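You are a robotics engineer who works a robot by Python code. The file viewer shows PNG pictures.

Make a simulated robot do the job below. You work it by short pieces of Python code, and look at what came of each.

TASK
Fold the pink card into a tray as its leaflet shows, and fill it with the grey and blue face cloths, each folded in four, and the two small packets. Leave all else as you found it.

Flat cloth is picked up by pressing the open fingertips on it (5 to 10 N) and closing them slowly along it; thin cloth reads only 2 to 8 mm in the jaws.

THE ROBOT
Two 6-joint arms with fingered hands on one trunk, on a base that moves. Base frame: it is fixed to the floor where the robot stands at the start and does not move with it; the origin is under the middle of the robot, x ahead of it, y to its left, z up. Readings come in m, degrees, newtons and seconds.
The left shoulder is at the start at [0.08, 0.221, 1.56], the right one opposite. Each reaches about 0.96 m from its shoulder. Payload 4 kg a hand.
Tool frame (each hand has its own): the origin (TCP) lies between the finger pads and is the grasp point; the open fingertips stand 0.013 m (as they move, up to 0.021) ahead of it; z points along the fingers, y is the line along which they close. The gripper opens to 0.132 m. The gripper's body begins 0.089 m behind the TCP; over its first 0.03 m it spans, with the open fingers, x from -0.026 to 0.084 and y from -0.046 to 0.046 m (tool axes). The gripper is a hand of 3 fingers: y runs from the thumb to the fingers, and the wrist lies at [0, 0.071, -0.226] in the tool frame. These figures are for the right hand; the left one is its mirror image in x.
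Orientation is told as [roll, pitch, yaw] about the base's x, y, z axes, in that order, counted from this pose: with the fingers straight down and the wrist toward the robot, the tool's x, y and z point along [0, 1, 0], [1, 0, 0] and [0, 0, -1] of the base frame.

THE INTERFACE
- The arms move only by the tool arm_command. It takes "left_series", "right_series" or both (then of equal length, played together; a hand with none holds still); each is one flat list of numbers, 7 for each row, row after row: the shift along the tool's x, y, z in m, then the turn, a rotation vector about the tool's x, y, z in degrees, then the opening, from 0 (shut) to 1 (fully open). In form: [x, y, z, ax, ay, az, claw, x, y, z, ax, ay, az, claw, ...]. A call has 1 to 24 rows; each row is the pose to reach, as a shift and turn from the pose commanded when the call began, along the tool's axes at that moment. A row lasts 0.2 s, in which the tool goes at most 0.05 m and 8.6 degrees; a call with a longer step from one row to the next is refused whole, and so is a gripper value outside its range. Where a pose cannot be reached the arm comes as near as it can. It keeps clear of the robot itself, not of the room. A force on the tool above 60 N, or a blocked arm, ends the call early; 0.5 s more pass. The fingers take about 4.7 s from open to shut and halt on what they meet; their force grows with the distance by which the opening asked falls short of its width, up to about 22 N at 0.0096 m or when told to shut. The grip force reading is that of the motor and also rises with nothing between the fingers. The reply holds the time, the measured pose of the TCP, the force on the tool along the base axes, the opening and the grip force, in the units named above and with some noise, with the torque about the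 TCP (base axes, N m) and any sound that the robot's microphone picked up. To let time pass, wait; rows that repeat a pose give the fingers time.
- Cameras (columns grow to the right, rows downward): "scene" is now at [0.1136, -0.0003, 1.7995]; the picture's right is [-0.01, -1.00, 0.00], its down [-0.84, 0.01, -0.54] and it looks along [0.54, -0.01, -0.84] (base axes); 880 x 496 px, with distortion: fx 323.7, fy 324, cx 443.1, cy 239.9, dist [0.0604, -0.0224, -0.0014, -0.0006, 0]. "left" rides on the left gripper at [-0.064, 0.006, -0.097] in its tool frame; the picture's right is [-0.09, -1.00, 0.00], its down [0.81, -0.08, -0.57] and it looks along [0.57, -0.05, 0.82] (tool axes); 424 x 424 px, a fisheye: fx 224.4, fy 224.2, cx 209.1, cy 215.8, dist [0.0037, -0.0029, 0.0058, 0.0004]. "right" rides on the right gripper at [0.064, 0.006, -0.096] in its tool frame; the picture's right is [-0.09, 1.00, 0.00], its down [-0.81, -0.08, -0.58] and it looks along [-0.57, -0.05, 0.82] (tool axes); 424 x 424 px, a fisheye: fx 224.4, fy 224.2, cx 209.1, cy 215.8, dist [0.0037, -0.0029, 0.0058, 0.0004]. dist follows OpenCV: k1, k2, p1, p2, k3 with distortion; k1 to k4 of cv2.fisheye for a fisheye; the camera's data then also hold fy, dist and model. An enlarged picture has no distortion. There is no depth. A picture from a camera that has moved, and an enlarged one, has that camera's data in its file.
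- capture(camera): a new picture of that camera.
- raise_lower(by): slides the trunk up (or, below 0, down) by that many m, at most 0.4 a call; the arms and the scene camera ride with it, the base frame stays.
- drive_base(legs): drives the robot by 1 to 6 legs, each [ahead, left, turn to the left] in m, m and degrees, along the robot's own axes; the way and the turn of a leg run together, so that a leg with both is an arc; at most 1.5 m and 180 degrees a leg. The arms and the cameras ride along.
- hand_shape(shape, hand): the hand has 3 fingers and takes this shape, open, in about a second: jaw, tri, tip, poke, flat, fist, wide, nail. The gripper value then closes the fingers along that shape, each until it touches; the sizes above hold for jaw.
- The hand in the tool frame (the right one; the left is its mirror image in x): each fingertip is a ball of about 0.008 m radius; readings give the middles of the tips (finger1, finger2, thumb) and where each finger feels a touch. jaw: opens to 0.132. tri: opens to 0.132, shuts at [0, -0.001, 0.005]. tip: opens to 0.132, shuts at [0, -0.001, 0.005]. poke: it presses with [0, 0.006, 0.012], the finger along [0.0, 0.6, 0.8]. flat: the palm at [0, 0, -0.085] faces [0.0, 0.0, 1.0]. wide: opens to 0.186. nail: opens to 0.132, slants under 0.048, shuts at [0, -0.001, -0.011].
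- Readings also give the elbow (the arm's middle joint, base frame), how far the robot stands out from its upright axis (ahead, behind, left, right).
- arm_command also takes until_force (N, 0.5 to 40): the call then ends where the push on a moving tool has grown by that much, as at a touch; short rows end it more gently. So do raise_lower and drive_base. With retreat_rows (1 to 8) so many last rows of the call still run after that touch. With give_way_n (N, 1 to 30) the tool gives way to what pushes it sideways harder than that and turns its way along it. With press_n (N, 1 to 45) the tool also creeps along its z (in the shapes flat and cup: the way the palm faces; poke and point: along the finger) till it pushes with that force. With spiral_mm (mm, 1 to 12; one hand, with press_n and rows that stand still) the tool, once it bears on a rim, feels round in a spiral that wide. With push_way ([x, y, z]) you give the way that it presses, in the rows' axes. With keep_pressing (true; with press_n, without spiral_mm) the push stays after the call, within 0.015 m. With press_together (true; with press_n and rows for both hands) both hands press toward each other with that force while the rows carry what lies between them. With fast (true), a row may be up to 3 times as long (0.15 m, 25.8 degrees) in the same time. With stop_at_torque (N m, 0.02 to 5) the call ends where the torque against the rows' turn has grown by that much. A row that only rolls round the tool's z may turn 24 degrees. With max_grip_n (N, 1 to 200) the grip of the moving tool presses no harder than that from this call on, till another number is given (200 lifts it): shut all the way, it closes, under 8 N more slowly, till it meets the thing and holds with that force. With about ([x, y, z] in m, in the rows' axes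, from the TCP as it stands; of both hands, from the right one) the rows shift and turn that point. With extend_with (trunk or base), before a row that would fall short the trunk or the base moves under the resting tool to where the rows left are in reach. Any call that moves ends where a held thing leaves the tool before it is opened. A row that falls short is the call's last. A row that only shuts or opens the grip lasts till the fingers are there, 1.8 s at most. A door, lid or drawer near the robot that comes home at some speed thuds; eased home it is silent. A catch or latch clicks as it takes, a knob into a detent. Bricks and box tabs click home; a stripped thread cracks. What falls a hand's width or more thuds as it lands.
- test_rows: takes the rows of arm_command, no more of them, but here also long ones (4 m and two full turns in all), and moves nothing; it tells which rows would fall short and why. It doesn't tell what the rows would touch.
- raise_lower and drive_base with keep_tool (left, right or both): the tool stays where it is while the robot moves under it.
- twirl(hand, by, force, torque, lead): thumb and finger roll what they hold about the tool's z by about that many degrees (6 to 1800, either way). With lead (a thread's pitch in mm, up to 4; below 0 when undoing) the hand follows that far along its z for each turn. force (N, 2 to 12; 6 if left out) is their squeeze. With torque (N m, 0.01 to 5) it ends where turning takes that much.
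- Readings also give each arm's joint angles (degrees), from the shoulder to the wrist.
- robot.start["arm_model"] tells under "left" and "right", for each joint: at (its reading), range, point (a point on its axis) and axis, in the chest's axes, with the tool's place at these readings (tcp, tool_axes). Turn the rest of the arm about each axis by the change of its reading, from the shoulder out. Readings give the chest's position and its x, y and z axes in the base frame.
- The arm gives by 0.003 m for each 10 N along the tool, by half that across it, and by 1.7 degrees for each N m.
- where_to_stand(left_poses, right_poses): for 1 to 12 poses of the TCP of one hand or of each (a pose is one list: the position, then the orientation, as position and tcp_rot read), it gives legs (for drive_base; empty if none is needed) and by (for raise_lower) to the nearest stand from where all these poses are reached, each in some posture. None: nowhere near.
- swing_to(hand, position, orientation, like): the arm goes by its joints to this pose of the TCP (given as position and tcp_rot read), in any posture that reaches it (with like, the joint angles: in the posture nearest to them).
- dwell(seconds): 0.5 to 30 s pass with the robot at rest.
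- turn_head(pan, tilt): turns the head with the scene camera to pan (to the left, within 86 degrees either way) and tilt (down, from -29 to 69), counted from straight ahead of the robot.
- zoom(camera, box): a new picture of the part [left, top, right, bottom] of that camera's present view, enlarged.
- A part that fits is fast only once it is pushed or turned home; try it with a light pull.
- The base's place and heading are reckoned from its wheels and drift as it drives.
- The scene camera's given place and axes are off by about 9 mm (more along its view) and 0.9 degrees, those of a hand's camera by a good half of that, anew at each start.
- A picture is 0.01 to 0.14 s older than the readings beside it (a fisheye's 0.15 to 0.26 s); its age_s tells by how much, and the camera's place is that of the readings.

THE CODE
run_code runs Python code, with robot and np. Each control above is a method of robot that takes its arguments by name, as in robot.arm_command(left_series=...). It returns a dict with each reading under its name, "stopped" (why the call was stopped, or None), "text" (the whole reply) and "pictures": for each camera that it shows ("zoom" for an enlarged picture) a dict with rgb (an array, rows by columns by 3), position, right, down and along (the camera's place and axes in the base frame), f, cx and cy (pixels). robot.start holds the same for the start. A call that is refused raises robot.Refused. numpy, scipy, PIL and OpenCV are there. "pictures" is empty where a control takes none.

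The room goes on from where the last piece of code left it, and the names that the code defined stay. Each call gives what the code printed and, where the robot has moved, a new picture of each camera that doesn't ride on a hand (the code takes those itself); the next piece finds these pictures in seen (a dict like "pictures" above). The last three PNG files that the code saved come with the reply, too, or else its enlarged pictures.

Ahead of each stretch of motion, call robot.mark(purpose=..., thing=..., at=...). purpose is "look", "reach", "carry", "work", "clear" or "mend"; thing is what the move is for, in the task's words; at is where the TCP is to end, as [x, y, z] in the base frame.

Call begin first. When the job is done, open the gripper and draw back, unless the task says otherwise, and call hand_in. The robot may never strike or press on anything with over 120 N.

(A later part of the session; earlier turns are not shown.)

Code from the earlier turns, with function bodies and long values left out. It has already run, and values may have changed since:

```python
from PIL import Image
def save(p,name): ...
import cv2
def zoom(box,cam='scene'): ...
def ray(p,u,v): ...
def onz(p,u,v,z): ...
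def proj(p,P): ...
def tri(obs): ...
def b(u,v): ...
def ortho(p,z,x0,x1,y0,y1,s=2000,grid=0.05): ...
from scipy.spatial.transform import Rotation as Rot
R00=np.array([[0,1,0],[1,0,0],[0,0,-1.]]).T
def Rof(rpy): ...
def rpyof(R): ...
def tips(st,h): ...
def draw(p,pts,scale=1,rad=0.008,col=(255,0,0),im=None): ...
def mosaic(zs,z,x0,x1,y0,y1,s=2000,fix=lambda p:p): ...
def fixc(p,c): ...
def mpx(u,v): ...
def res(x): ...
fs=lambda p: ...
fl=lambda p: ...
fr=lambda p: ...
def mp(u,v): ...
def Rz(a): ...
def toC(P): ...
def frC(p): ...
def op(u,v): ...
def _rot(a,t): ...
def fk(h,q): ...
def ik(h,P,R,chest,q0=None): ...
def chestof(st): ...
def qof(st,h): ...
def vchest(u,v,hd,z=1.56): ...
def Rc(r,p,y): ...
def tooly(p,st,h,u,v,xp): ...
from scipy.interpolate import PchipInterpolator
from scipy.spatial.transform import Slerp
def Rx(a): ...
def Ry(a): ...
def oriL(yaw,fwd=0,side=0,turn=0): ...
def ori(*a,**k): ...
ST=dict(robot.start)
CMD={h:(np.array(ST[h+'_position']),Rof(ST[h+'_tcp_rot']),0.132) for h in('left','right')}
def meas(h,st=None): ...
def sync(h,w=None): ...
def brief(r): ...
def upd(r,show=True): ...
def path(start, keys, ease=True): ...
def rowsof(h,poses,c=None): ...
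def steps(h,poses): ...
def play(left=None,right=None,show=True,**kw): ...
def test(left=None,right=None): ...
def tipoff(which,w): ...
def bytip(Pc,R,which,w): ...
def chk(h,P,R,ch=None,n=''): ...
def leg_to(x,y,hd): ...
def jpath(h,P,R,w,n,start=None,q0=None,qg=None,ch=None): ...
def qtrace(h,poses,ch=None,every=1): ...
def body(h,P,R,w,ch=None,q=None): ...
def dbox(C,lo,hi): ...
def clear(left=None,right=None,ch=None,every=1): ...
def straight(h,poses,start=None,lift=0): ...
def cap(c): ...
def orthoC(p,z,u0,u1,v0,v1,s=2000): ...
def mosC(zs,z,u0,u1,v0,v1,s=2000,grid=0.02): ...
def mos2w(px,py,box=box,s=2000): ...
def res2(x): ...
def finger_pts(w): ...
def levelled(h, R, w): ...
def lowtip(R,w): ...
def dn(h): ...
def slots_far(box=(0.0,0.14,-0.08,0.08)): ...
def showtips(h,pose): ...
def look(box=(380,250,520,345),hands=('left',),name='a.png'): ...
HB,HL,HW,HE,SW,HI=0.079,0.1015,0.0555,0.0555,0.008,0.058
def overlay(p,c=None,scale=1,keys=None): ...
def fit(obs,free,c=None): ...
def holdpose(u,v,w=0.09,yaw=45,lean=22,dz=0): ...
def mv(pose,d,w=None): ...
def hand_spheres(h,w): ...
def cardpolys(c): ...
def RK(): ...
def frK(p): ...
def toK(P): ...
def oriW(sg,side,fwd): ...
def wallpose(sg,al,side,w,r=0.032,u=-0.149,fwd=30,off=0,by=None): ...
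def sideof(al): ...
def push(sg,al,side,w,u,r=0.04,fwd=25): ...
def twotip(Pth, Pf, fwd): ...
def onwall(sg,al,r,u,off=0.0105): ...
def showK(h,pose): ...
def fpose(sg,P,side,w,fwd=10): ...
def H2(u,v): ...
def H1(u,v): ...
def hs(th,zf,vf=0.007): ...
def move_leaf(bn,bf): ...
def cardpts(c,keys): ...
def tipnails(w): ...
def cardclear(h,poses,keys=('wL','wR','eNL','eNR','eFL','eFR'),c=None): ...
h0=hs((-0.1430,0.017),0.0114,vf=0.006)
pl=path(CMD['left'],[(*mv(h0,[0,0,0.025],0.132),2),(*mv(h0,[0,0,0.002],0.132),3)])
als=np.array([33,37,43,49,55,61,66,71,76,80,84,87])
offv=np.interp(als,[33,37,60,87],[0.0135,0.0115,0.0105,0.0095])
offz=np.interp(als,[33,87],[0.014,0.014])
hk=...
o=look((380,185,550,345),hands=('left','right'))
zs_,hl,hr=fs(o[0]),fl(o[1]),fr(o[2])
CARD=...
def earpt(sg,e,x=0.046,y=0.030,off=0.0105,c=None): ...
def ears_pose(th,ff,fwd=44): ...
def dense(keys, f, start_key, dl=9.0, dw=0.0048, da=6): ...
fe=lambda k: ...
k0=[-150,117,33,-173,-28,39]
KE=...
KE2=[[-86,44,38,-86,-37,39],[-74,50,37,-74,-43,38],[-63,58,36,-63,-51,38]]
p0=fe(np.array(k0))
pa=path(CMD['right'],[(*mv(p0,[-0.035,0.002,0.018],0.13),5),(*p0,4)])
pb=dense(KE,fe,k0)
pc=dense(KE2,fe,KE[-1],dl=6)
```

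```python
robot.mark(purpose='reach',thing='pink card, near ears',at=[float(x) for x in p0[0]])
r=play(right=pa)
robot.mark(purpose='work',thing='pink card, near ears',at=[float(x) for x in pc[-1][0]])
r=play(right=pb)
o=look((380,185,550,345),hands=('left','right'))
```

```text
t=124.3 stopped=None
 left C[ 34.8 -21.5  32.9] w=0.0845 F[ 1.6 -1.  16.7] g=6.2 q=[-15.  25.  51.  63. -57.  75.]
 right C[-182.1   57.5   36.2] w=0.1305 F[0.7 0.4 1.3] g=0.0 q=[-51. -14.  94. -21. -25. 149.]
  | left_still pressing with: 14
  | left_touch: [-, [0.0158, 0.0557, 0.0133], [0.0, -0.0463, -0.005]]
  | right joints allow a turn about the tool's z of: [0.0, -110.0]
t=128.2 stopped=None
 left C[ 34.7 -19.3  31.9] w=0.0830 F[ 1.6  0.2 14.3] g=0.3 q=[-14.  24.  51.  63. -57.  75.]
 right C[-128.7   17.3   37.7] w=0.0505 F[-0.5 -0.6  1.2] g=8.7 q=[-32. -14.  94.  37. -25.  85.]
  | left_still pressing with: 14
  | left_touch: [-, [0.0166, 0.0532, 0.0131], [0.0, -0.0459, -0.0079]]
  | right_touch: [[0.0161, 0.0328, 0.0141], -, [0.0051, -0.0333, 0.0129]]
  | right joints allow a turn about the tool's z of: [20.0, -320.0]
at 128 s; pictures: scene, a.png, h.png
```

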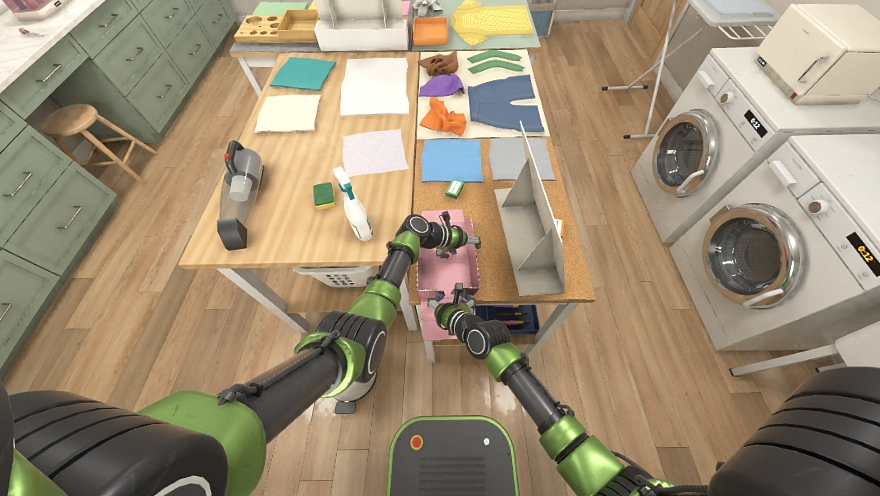

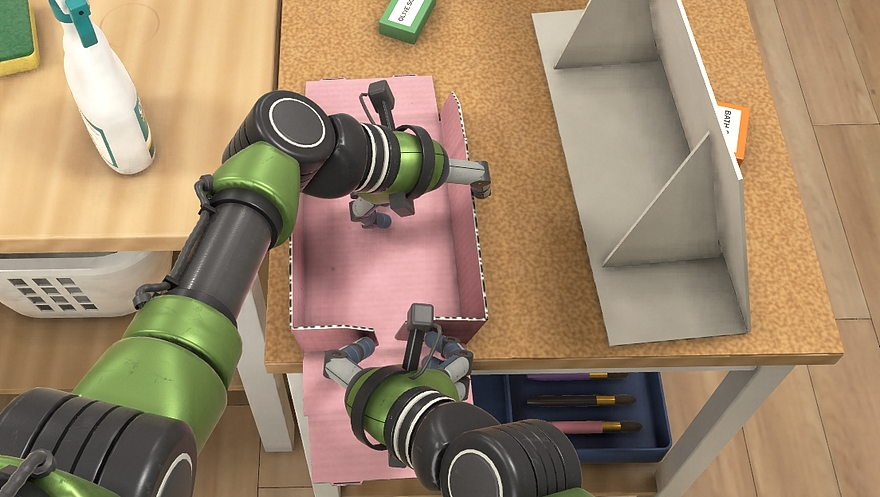

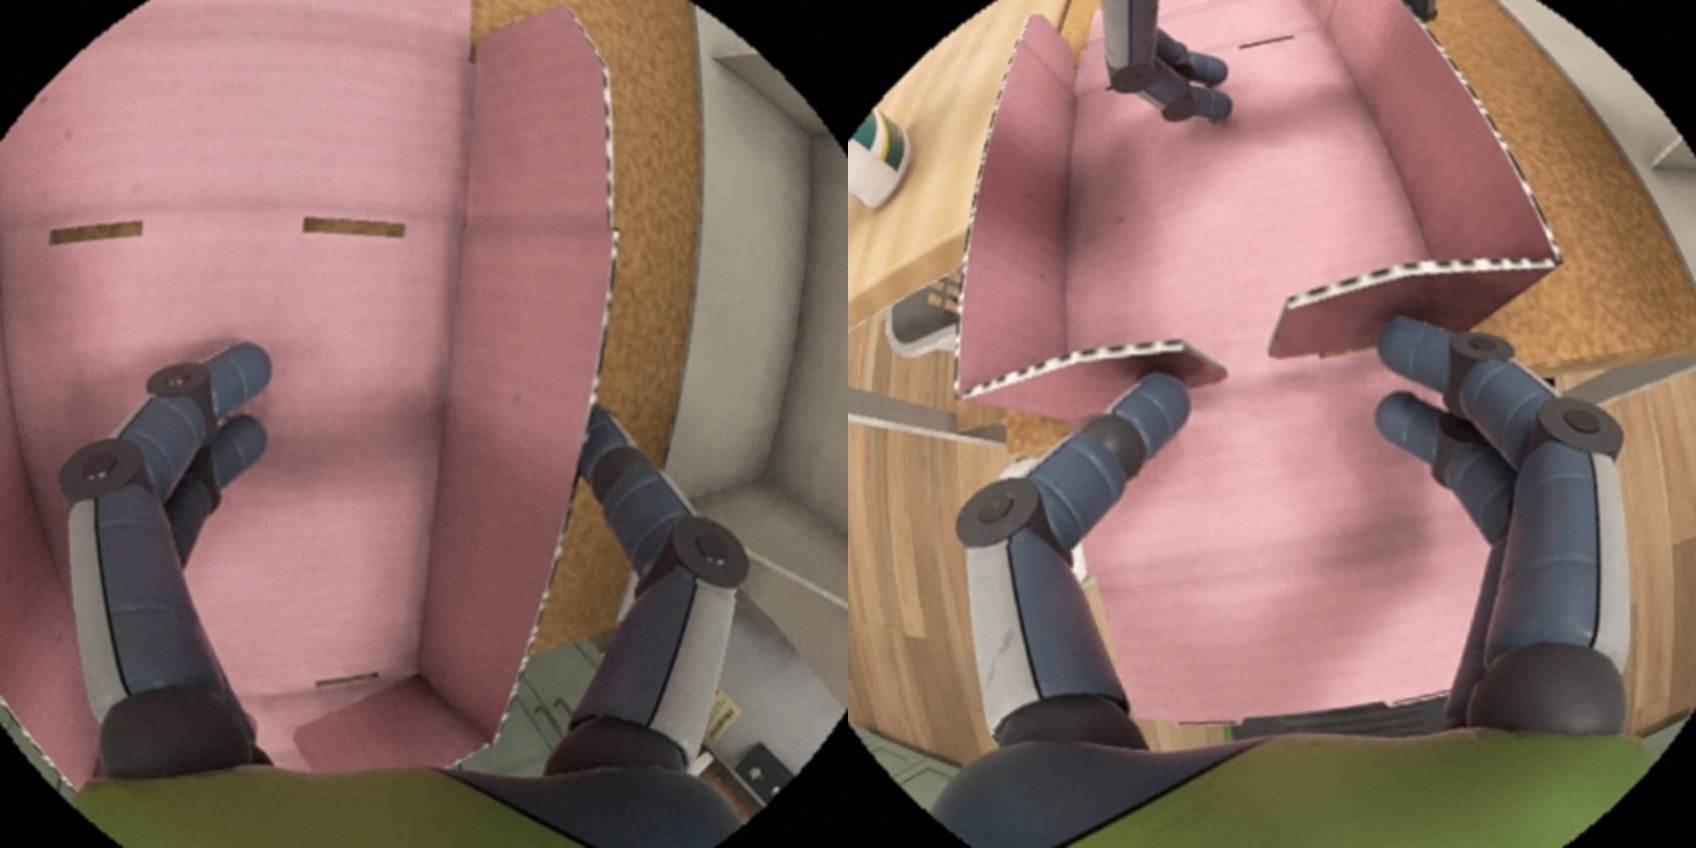

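```python
zs_,hl,hr=fs(o[0]),fl(o[1]),fr(o[2])
CARD=fit([(hl,'slots',1,*H1(354,228)),(hl,'slots',0,*H1(96,233)),(hl,'slots',2,*H1(347,680)),(hr,'slots',1,*H2(1266,42)),(zs_,'iF',1,306,80),(zs_,'iF',2,432,75),(hr,'wL',2,*H2(960,395)),(zs_,'wL',2,294,327),(hl,'wR',1,*H1(613,231)),(hr,'wR',2,*H2(1556,262)),(zs_,'wR',2,485,319),(hr,'eNR',3,*H2(1290,302)),(hr,'eNR',4,*H2(1271,350)),(hr,'eNL',3,*H2(1180,344)),(hr,'eNL',4,*H2(1226,372))],['u','v','yaw','wL','wR','eNR','eNL'],dict(CARD,eNR=85,eNL=85))
print((toK(tips(ST,'right'))*1000).round(1),ST['right_fingertips'])
for e in(90,120,135,150): print(e,(earpt(1,e)*1000).round(),(earpt(-1,e)*1000).round())
showK('right',CMD['right'])
```

```text
{'u': np.float64(-9.2), 'v': np.float64(31.9), 'yaw': np.float64(2.1), 'wL': np.float64(85.2), 'wR': np.float64(76.9), 'eNR': np.float64(90.2), 'eNL': np.float64(89.6)} [-0.8 -0.7 -0.2 -1.3 -2.1 -2.   2.1  0.8  0.2  3.7  0.3  2.9 -0.6 -1.  -2.7  0.3 -0.8 -0.6  1.1 -1.4  0.6 -0.5 -1.1  0.5  1.1 -0.5  2.6 -0.1 -0.1 -0.2]
[[-112.2  -45.2   39.8]
 [-127.9  -42.2   22.3]
 [-115.4   21.1   38.3]] [[0.0118, 0.0337, 0.0041], [-0.0118, 0.0339, 0.0058], [-0.0007, -0.0315, 0.0025]]
90 [-110.   36.   34.] [-110.  -41.   40.]
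120 [-86.  37.  34.] [-86. -42.  39.]
135 [-75.  42.  33.] [-75. -47.  38.]
150 [-65.  50.  33.] [-65. -55.  37.]
[array([-112.,   29.,   38.]), array([-111.,  -51.,   39.]), array([-128.,  -48.,   22.])] 0.0621
at 128 s; pictures: none, as the robot has not moved
```

```python
kc=[-112,29,38,-111,-51,39]
KE2=[[-100,35,36,-99,-45,39],[-86,38,35,-86,-43,39],[-74,44,34,-74,-49,38],[-63,52,33,-63,-56,37]]
pc=dense(KE2,fe,kc,dl=5.5)
r=play(right=pc,until_force=7)
print((toK(tips(ST,'right'))*1000).round(1),ST['right_fingertips'])
o=look((380,185,550,345),hands=('left','right'))
```

```text
t=131.3 stopped=None
 left C[ 34.7 -19.3  31.8] w=0.0830 F[ 1.5 -0.1 14.2] g=0.0 q=[-14.  24.  51.  63. -57.  75.]
 right C[-81.   28.   34.4] w=0.0890 F[-0.2 -0.6  0.7] g=10.8 q=[-29.  -7.  87.  38. -29.  81.]
  | left_still pressing with: 14
  | left_touch: [-, [0.015, 0.0525, 0.013], [0.0004, -0.0461, -0.0081]]
  | right_touch: [[0.0154, 0.0582, 0.0088], -, [0.0054, -0.0571, 0.0139]]
  | right joints allow a turn about the tool's z of: [20.0, -140.0]
[[-63.1 -52.7  36.3]
 [-79.6 -49.1  19.4]
 [-64.3  51.1  33. ]] [[0.0121, 0.0505, 0.0058], [-0.0117, 0.0489, 0.0065], [0.0, -0.0527, 0.0052]]
at 132 s; pictures: scene, a.png, h.png
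```

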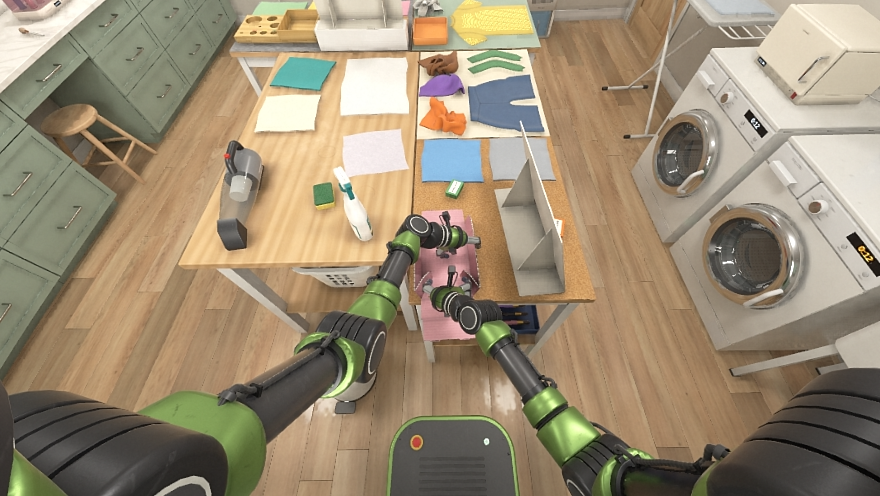

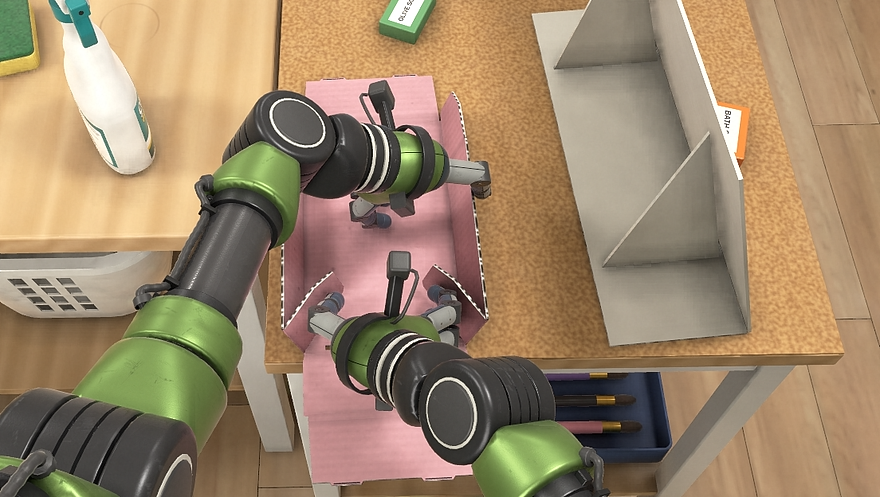

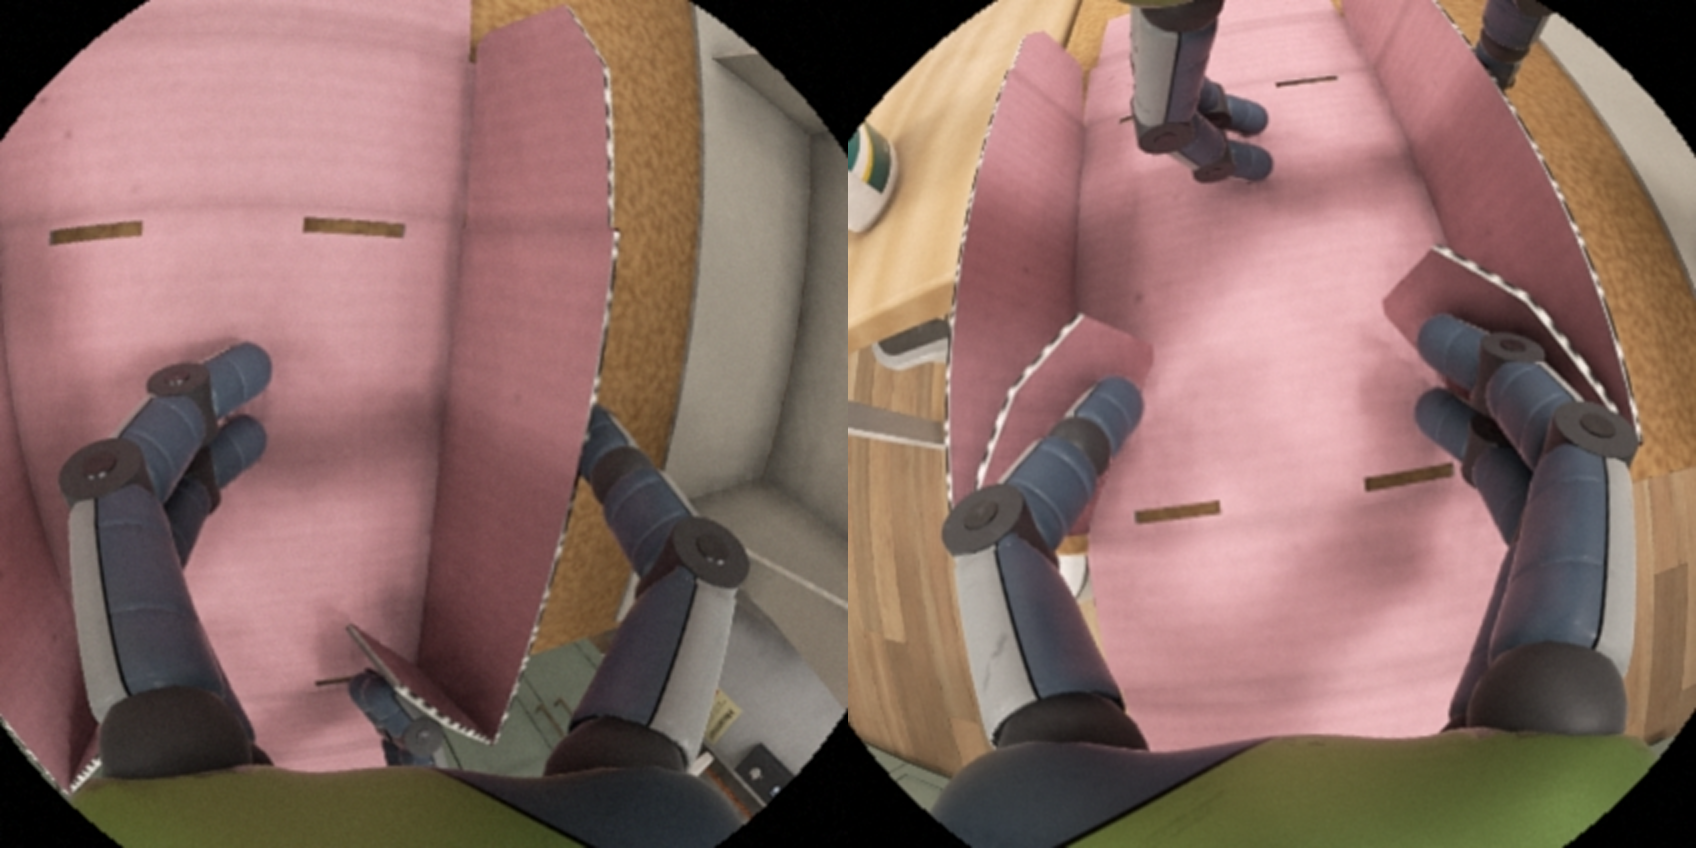

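```python
pc2=dense([[-58,64,32,-60,-63,37]],fe,KE2[-1],dl=4)
r=play(right=pc2,until_force=6)
print((toK(tips(ST,'right'))*1000).round(1),ST['right_fingertips'])
o=look((380,185,550,345),hands=('left','right'))
```

```text
t=134.7 stopped=None
 left C[ 34.7 -19.3  31.8] w=0.0830 F[ 1.2 -0.4 14.5] g=0.6 q=[-14.  24.  51.  63. -57.  75.]
 right C[-76.9  30.7  33. ] w=0.1060 F[ 0.5 -0.6  0.6] g=1.2 q=[-30.  -6.  86.  34. -28.  84.]
  | left_still pressing with: 14
  | left_touch: [-, [0.0157, 0.0528, 0.0134], [-0.0002, -0.0458, -0.0084]]
  | right_touch: [[0.0165, 0.0623, 0.0135], -, [-0.0052, -0.0666, 0.0129]]
  | right joints allow a turn about the tool's z of: [20.0, -120.0]
[[-60.4 -58.9  35.3]
 [-77.1 -56.9  19.9]
 [-59.3  60.3  31.7]] [[0.0117, 0.0593, 0.0057], [-0.0111, 0.0591, 0.0053], [0.0004, -0.0594, 0.0045]]
at 135 s; pictures: scene, a.png, h.png
```

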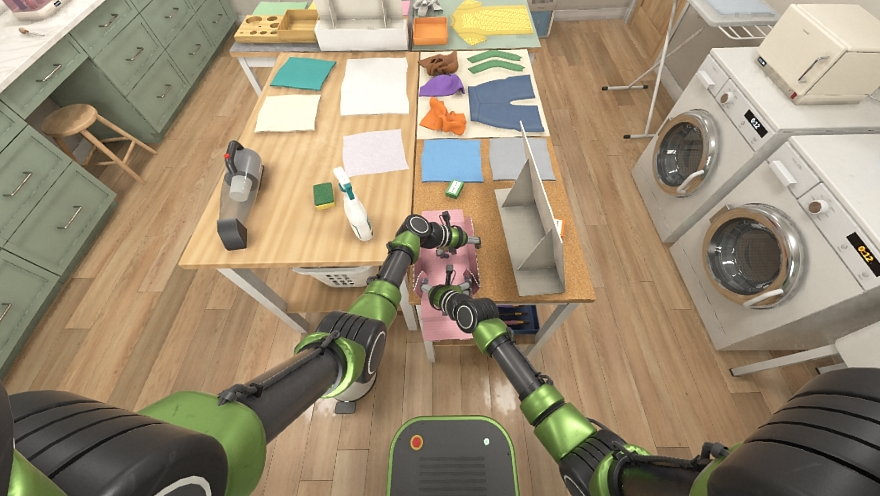

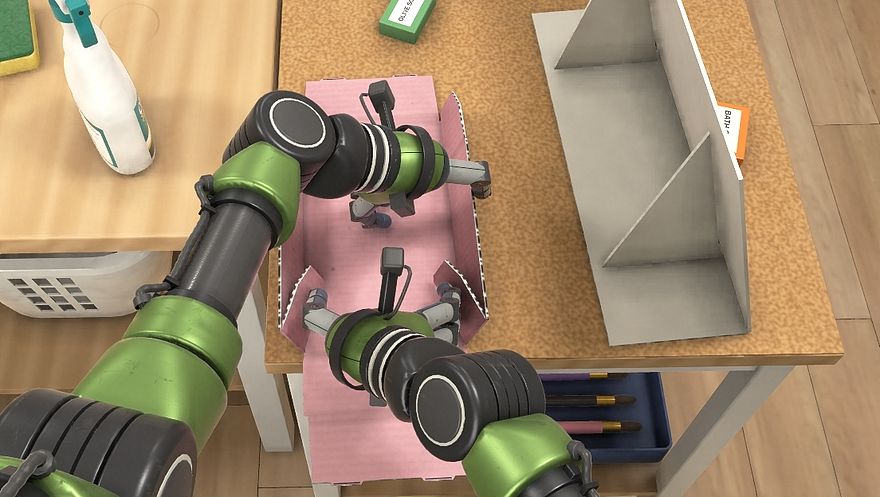

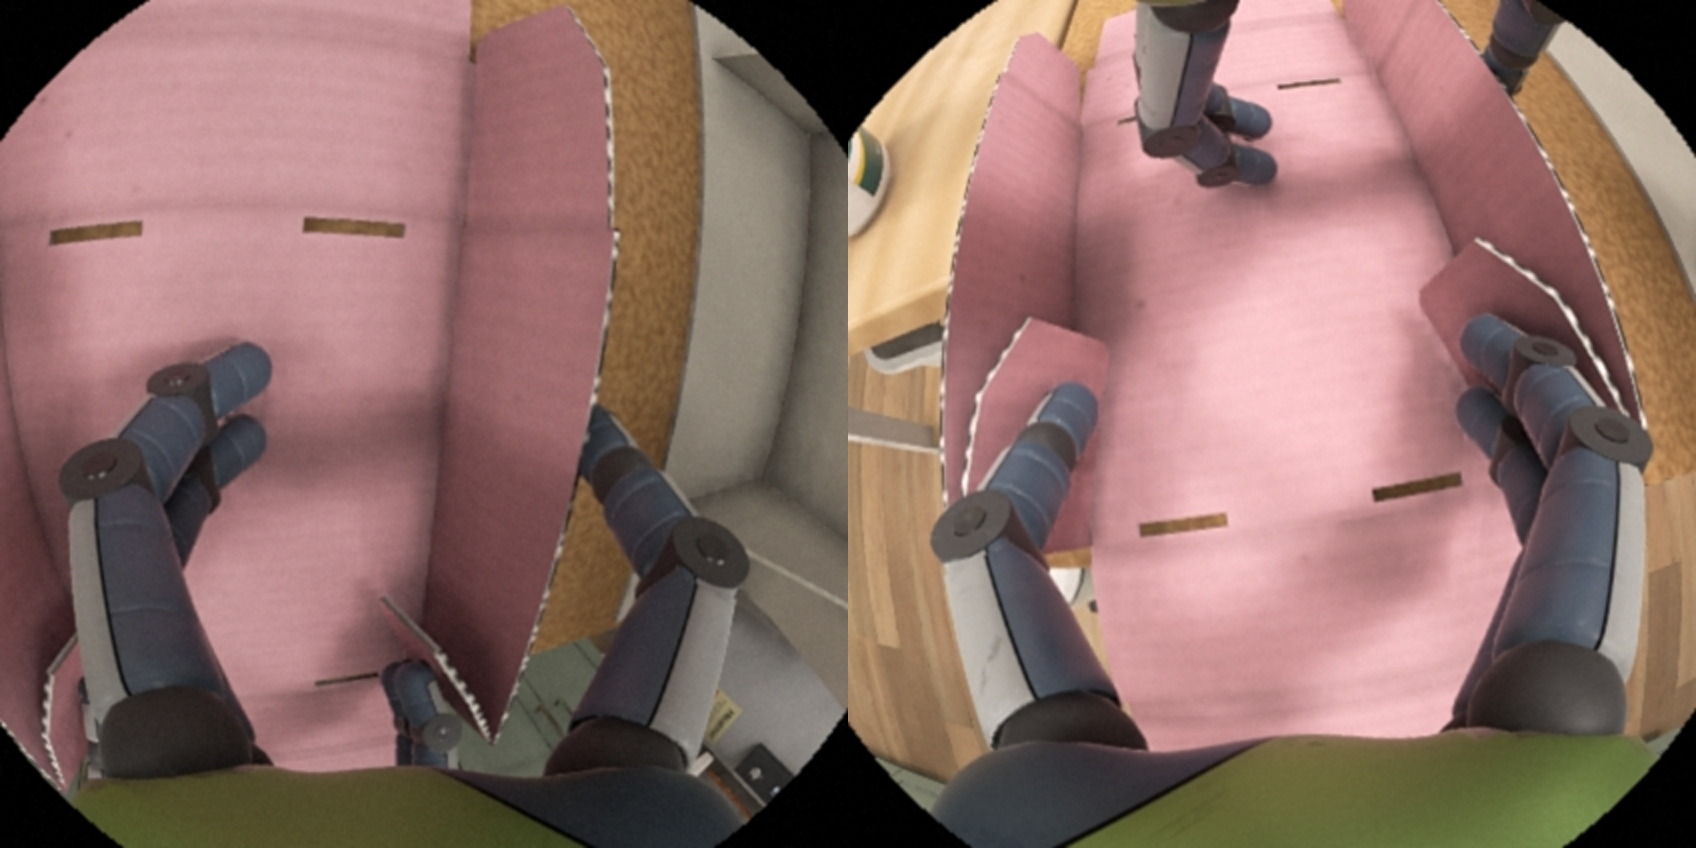

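```python
def oriF(pitch,lean=0): return RK()@Rx(lean)@Ry(-pitch)@R00
def flap_pose(k):
    u,z,pitch,w,lean,v=k;R=oriF(pitch,lean);return frK([u/1000,v/1000,z/1000])-R@tipoff('fingers',w/1000),R,w/1000
kpre=[-252,-30,52,132,0,-8];kund=[-194,-33,52,132,0,-5]
ppre=flap_pose(kpre);P0,R0_,w0=CMD['right'];sl_=Slerp([0,1],Rot.from_matrix([R0_,ppre[1]]))
pr=path(CMD['right'],[(*mv(CMD['right'],[-0.05,-0.002,0.006],0.10),3),(frK([-0.185,-0.004,0.058]),sl_(0.1).as_matrix(),0.105,3),(frK([-0.265,-0.008,0.055]),sl_(0.55).as_matrix(),0.125,6),(frK([-0.305,-0.008,-0.005]),sl_(0.93).as_matrix(),0.132,5),(*ppre,3),(*flap_pose(kund),4)])
cs=dict(CARD,eNL=73,eNR=73,wL=73)
cardclear('right',pr,keys=('oN','sN','iN'),c=cs);cardclear('right',pr,keys=('eNL','eNR','wL','wR'),c=cs)
for p in pr[::2]+pr[-1:]: showK('right',p)
qtrace('right',pr,every=2);test(None,pr)
```

```text
right card clearance [17, 11, 14, 20, 32, 38, 32, 26, 26, 35, 48, 62, 76, 77, 70, 60, 46, 24, 24, 30, 27, 22, 12, 8]
right card clearance [-10, -9, -9, 3, 26, 47, 61, 72, 81, 89, 97, 104, 109, 113, 117, 120, 122, 121, 126, 126, 119, 105, 87, 77]
[array([-67.,  63.,  33.]), array([-68., -62.,  37.]), array([-85., -60.,  20.])] 0.1077
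[array([-102.,   60.,   37.]), array([-103.,  -59.,   42.]), array([-120.,  -57.,   25.])] 0.1011
[array([-153.,   58.,   46.]), array([-146.,  -61.,   59.]), array([-163.,  -62.,   42.])] 0.1029
[array([-202.,   57.,   45.]), array([-181.,  -64.,   73.]), array([-197.,  -68.,   56.])] 0.1077
[array([-243.,   53.,   32.]), array([-201.,  -61.,   84.]), array([-216.,  -71.,   69.])] 0.1146
[array([-279.,   45.,   18.]), array([-217.,  -53.,   94.]), array([-229.,  -68.,   81.])] 0.1215
[array([-310.,   33.,    2.]), array([-231.,  -39.,   98.]), array([-240.,  -59.,   88.])] 0.1265
[array([-337.,   17.,  -30.]), array([-247.,  -22.,   79.]), array([-253.,  -44.,   73.])] 0.1294
[array([-348.,    0.,  -70.]), array([-255.,   -4.,   47.]), array([-256.,  -28.,   45.])] 0.132
[array([-346.,   -6., -137.]), array([-253.,    2.,  -20.]), array([-254.,  -22.,  -20.])] 0.132
[array([-335.,   -8., -148.]), array([-242.,    4.,  -32.]), array([-242.,  -20.,  -32.])] 0.132
[array([-299.,   -6., -150.]), array([-206.,    6.,  -33.]), array([-206.,  -18.,  -33.])] 0.132
[array([-287.,   -5., -150.]), array([-194.,    7.,  -33.]), array([-194.,  -17.,  -33.])] 0.132
0 [-84.  30.  34.] [-30.  -6.  86.  34. -28.  84.] 0.0 wr [-244.  -37.  194.]
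2 [-119.   29.   39.] [-33. -11.  92.  29. -27.  90.] 0.0 wr [-279.  -39.  199.]
4 [-166.   24.   52.] [-38. -17. 100.  20. -30.  97.] 0.0 wr [-323.  -43.  216.]
6 [-207.   20.   58.] [-43. -22. 105.  13. -35.  98.] 0.0 wr [-359.  -44.  228.]
8 [-238.   17.   57.] [-48. -24. 108.   8. -43.  94.] 0.0 wr [-382.  -40.  236.]
10 [-263.   15.   56.] [-53. -25. 110.   3. -51.  89.] 0.0 wr [-401.  -33.  242.]
12 [-285.   14.   51.] [-59. -25. 110.  -2. -60.  85.] 0.0 wr [-419.  -22.  242.]
14 [-305.   13.   26.] [-65. -24. 106.  -6. -65.  80.] 0.0 wr [-438.  -10.  221.]
16 [-314.   13.   -9.] [-69. -22.  98. -10. -68.  74.] 0.0 wr [-447.    2.  186.]
18 [-312.   13.  -75.] [-69. -17.  82. -12. -60.  73.] 0.0 wr [-445.    6.  120.]
20 [-300.   14.  -87.] [-66. -15.  78. -13. -59.  70.] 0.0 wr [-434.    9.  108.]
22 [-265.   17.  -88.] [-59. -12.  75. -12. -58.  63.] 0.0 wr [-399.   12.  106.]
23 [-252.   18.  -88.] [-57. -11.  74. -12. -57.  61.] 0.0 wr [-386.   13.  106.]
right [0.034 7.472]
every row is in reach
right fingertips at the last pose, as now bent (base frame): [[0.504, 0.464, 0.798], [0.5, 0.44, 0.801], [0.426, 0.466, 0.704]]
at 135 s; pictures: scene
```

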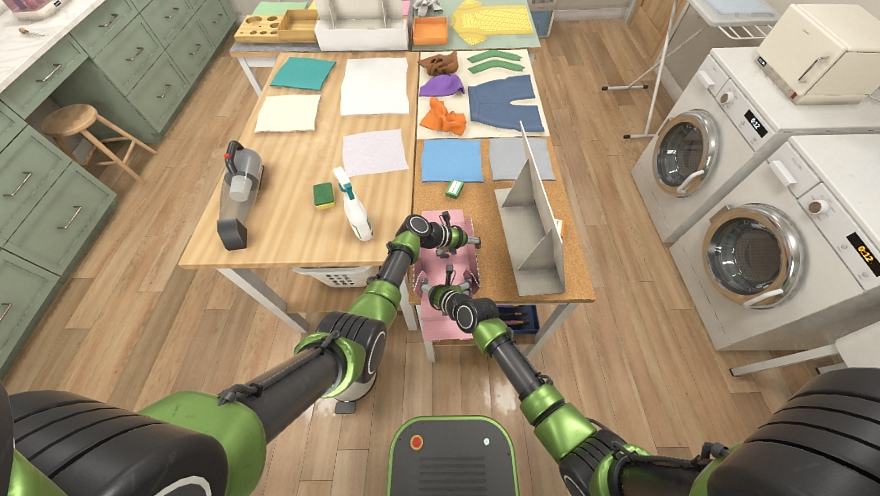

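```python
pr=path(CMD['right'],[(*mv(CMD['right'],[-0.05,-0.002,0.006],0.10),3),(frK([-0.185,-0.004,0.052]),sl_(0.1).as_matrix(),0.105,3),(frK([-0.268,-0.008,0.028]),sl_(0.55).as_matrix(),0.125,6),(frK([-0.305,-0.008,-0.03]),sl_(0.93).as_matrix(),0.132,5),(*ppre,3),(*flap_pose(kund),4)])
c_=cardclear('right',pr,keys=('oN','sN','iN'),c=cs)
if min(c_)>=7:
    robot.mark(purpose='reach',thing='pink card, near end wall',at=[float(x) for x in pr[-1][0]])
    r=play(right=pr)
o=look((380,185,550,365),hands=('left','right'))
```

```text
right card clearance [17, 12, 14, 19, 28, 32, 26, 17, 18, 32, 49, 52, 51, 48, 44, 38, 29, 19, 26, 30, 27, 22, 12, 8]
t=140.6 stopped=None
 left C[ 34.7 -19.3  31.8] w=0.0830 F[ 1.2 -0.2 13.9] g=0.5 q=[-14.  24.  51.  63. -57.  75.]
 right C[-254.1   18.1  -88.4] w=0.1308 F[ 0.3 -0.1  0.4] g=0.1 q=[-57. -11.  75. -11. -57.  61.]
  | left_still pressing with: 14
  | left_touch: [-, [0.0166, 0.054, 0.013], [0.0, -0.0454, -0.0084]]
  | right joints allow a turn about the tool's z of: [220.0, -300.0]
at 141 s; pictures: scene, a.png, h.png
```

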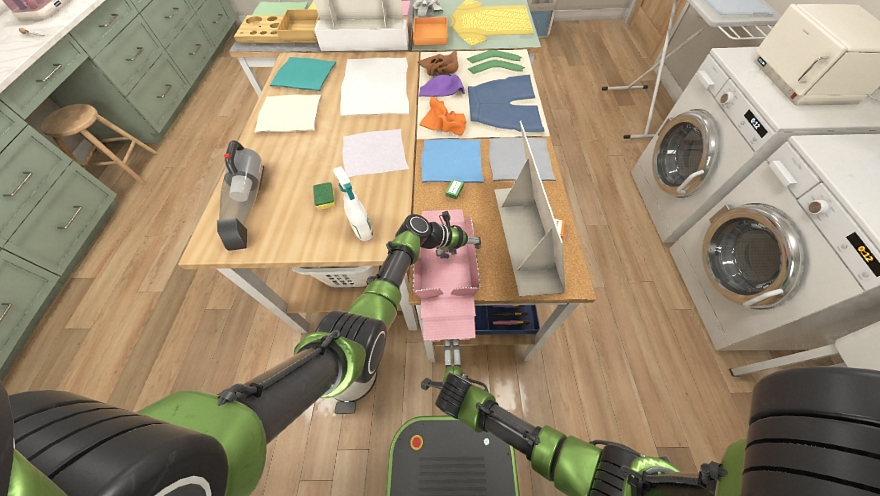

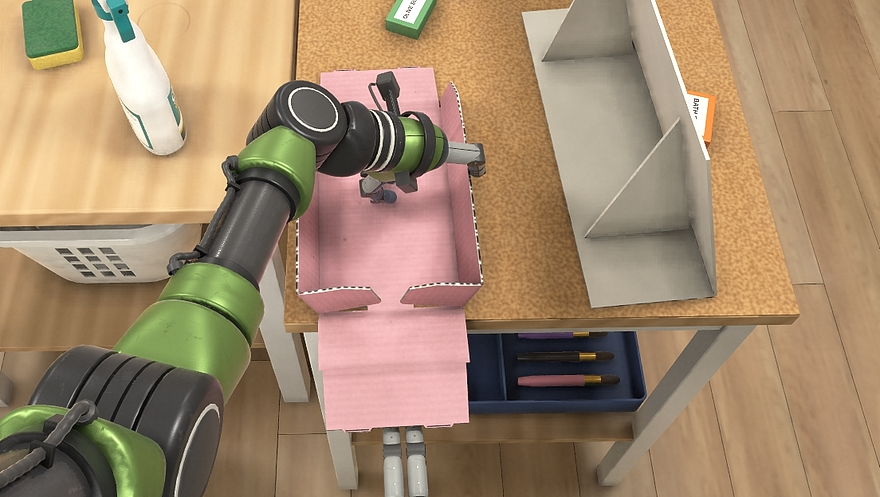

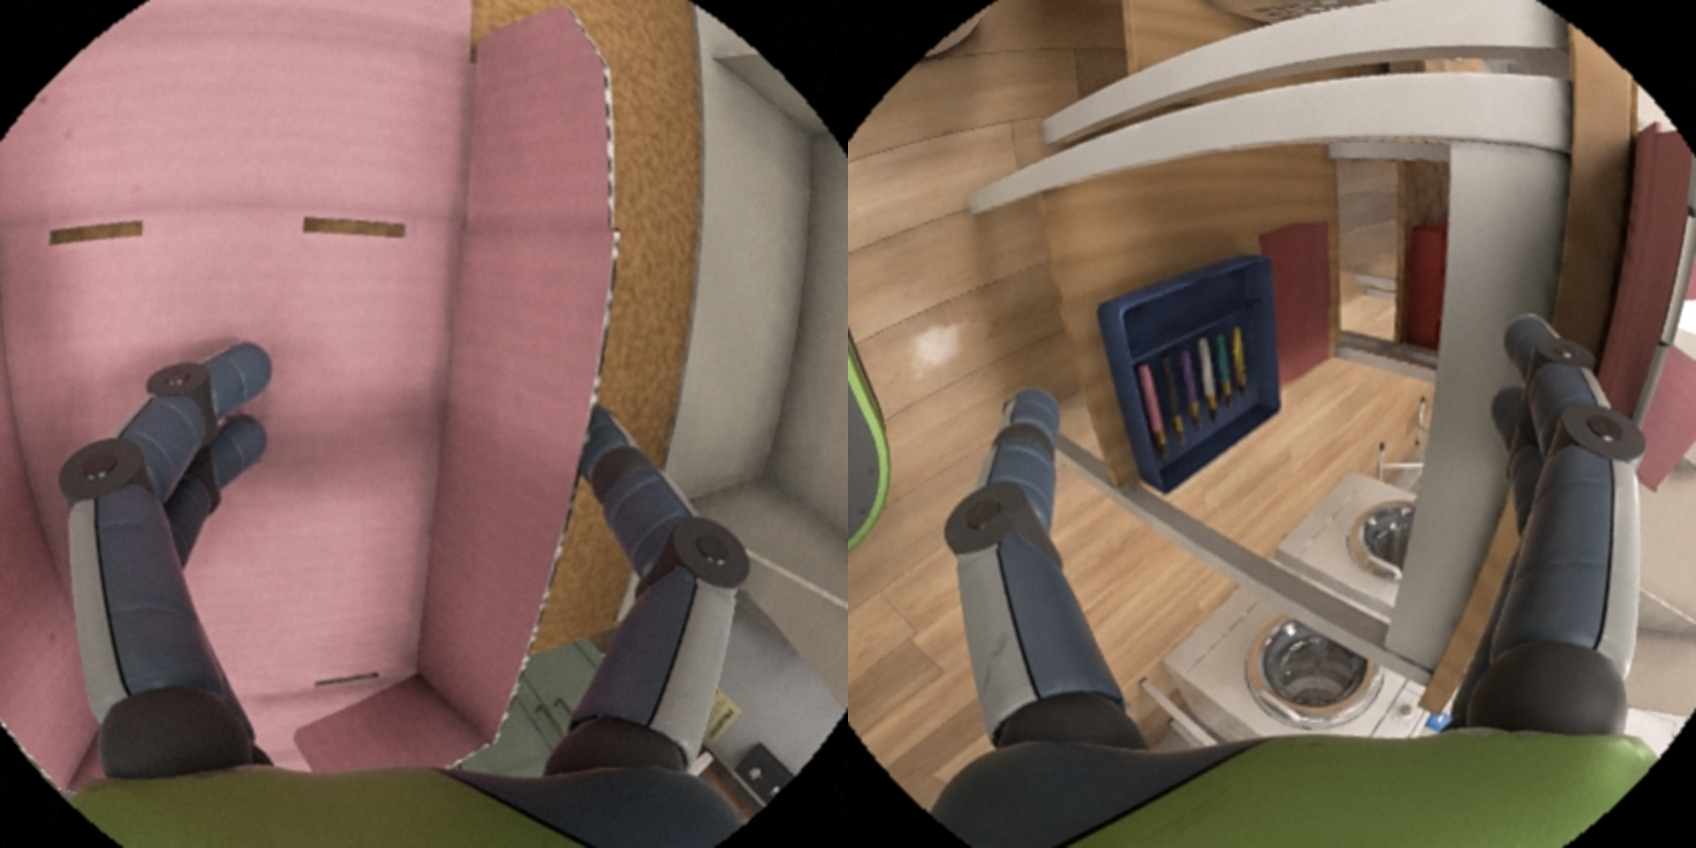

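```python
K1=[[-196,-5,52,126,0,-5],[-191,25,52,116,0,-5],[-175,58,51,102,2,-5],[-147,84,49,85,4,-5],[-114,97,46,66,6,-5]]
p1=dense(K1,flap_pose,kund,dl=13)
print(len(p1));clear(None,p1[::4]+p1[-1:])
robot.mark(purpose='work',thing='pink card, near end wall',at=[float(x) for x in p1[-1][0]])
r=play(right=p1)
print((toK(tips(ST,'right'))*1000).round(1),ST['right_fingertips'])
o=look((380,185,550,365),hands=('left','right'))
```

```text
17
i | L leaf table spray ikerr q5 | R leaf table spray ikerr q5 | hands
[[  0 132   2 115   0 -56 260  75 344   0 -59 162]
 [  1 132   2 115   0 -56 258  75 340   0 -68 126]
 [  2 132   2 115   0 -56 253  79 326   0 -74  93]
 [  3 132   2 115   0 -56 245  85 304   0 -80  67]
 [  4 132   2 115   0 -56 220  64 281   0 -86  53]
 [  5 132   2 115   0 -56 220  64 281   0 -86  53]]
t=144.5 stopped=None
 left C[ 34.7 -19.3  31.8] w=0.0830 F[ 1.8 -0.  14.3] g=0.1 q=[-14.  24.  51.  63. -57.  75.]
 right C[-156.3   23.9   70.9] w=0.0670 F[-0.6  0.2  0.3] g=0.0 q=[-38.  -9. 103.   2. -86.  36.]
  | left_still pressing with: 14
  | left_touch: [-, [0.0162, 0.0529, 0.0129], [-0.0002, -0.0469, -0.0077]]
  | right_touch: [[0.0072, 0.0429, 0.0145], [-0.0159, 0.0436, 0.0145], -]
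  | right joints allow a turn about the tool's z of: [120.0, -230.0]
[[-113.7    6.4   98.3]
 [-114.1  -17.2   95.9]
 [-173.5    1.4   38.5]] [[0.012, 0.0423, 0.0057], [-0.0118, 0.0422, 0.0053], [0.0004, -0.0417, 0.0041]]
at 145 s; pictures: scene, a.png, h.png
```

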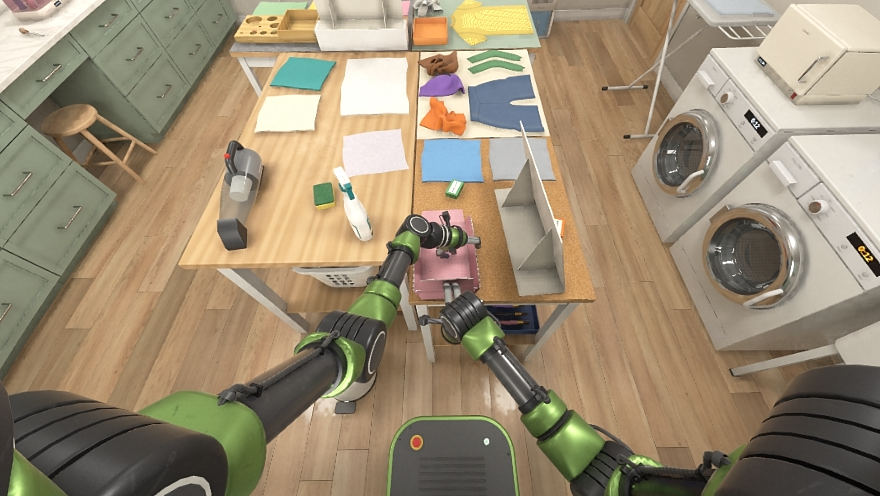

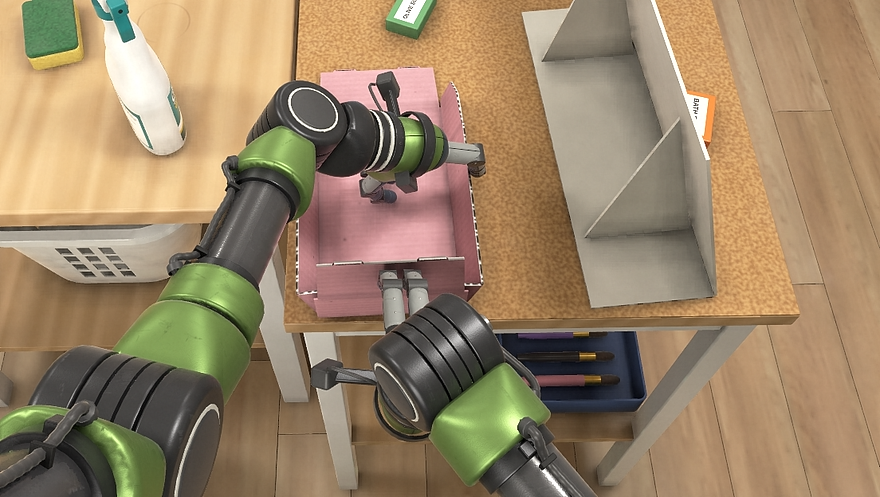

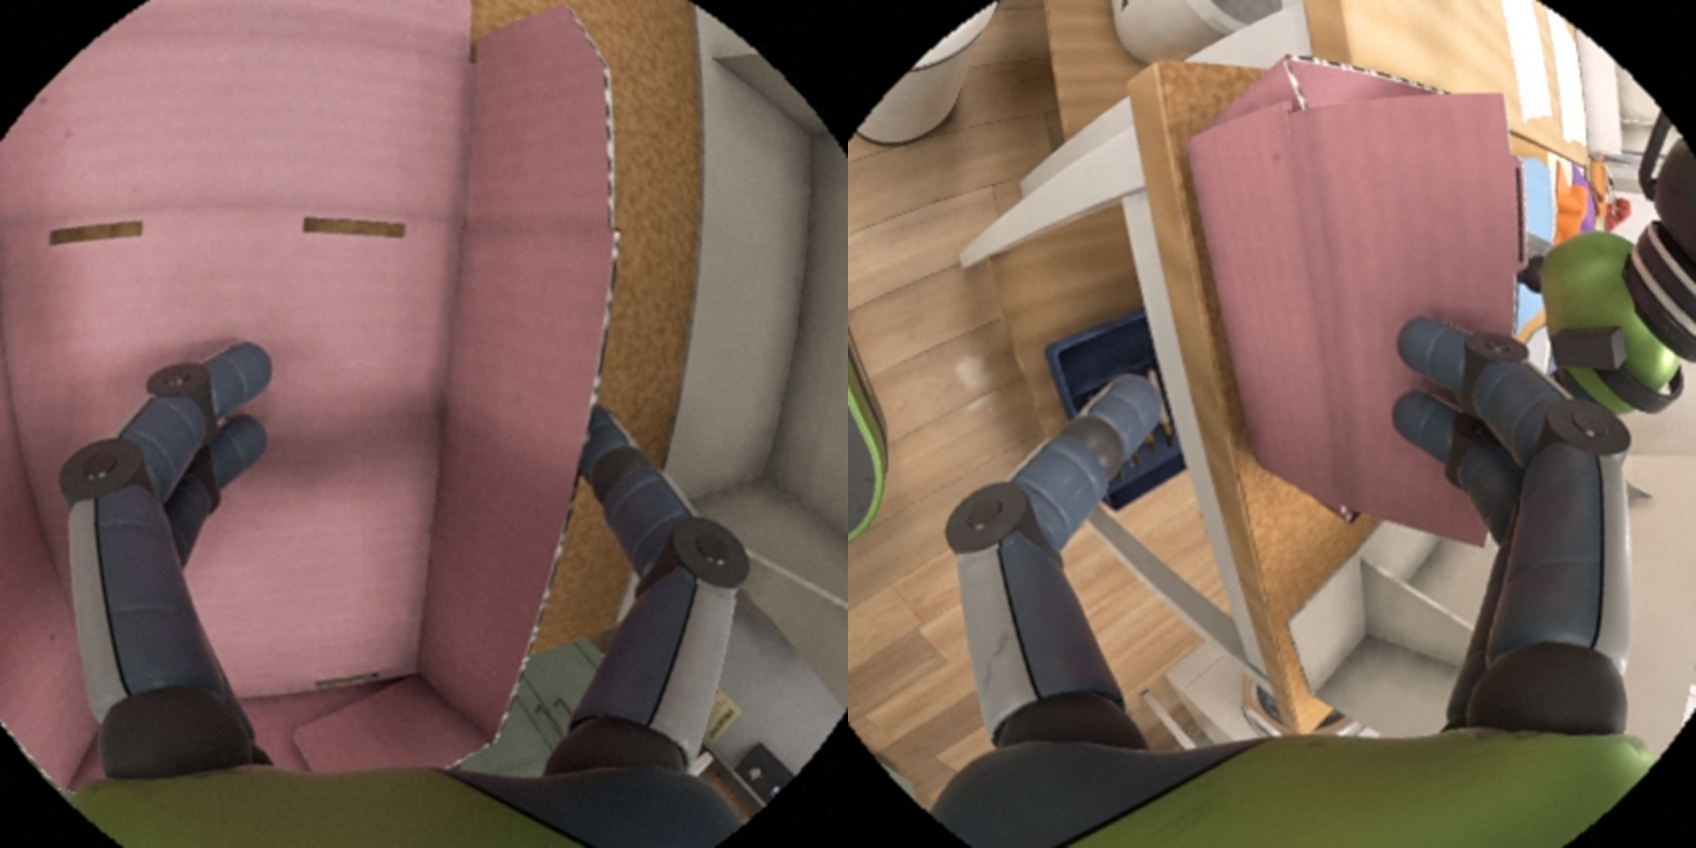

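```python
zs_,hl,hr=fs(o[0]),fl(o[1]),fr(o[2])
for n,obs in dict(endL=[(hr,*H2(1503,94)),(zs_,317,264)],endR=[(hr,*H2(1486,546)),(zs_,464,258)],stepL=[(hr,*H2(1288,108)),(zs_,314,304)],wallL=[(hr,*H2(1290,58)),(zs_,298,294)],wallR=[(hl,*H1(492,742)),(zs_,482,285)],baseL=[(hr,*H2(1190,140)),(zs_,318,317)]).items():
    X,e=tri(obs);print(n,(toK(X)*1000).round(1),np.round(e,4))
CARD=fit([(hl,'slots',1,*H1(354,228)),(hl,'slots',0,*H1(96,233)),(hl,'slots',2,*H1(347,680)),(zs_,'iF',1,321,72),(zs_,'iF',2,433,68),(hr,'wL',2,*H2(1290,58)),(zs_,'wL',2,298,294),(hl,'wR',1,*H1(613,231)),(zs_,'wR',2,482,285),(hr,'iN',1,*H2(1503,94)),(hr,'iN',2,*H2(1486,546)),(zs_,'iN',1,317,264),(zs_,'iN',2,464,258),(hr,'oN',1,*H2(1288,108)),(hr,'oN',0,*H2(1190,140))],['u','v','yaw','wL','wR','oN','iN'],dict(CARD,oN=80,sN=5,iN=10))
Image.fromarray(np.hstack([overlay(zs_)[:,200:700],cv2.resize(overlay(hl,scale=2),(497,497)),cv2.resize(overlay(hr,scale=2),(497,497))])).save('a.png')
z=zoom([150,10,290,150],'right');save(z,'b.png')
```

```text
endL [-100.4   70.9  120.1] [0.0015 0.0015]
endR [-101.3  -71.1  120.2] [0. 0.]
stepL [-116.7   76.1   65. ] [0.0006 0.0006]
wallL [-102.6   94.1   58.2] [0.0009 0.0009]
wallR [-100.   -94.5   54.2] [0.0008 0.0008]
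baseL [-105.9   77.7    4.9] [0.0008 0.0008]
{'u': np.float64(-9.6), 'v': np.float64(31.7), 'yaw': np.float64(2.1), 'wL': np.float64(74.2), 'wR': np.float64(75.6), 'oN': np.float64(85.9), 'iN': np.float64(3.4)} [-0.6 -0.3 -0.1 -0.9 -2.  -1.7  0.1  3.2  0.5  1.9  0.2  1.2 -1.3 -0.7  0.1  0.2 -0.1 -0.7  1.1  1.4  0.8  0.4 -1.5  0.8  0.1 -0.2 -0.4  0.1  0.8  1.4]
at 145 s; pictures: a.png, b.png
```

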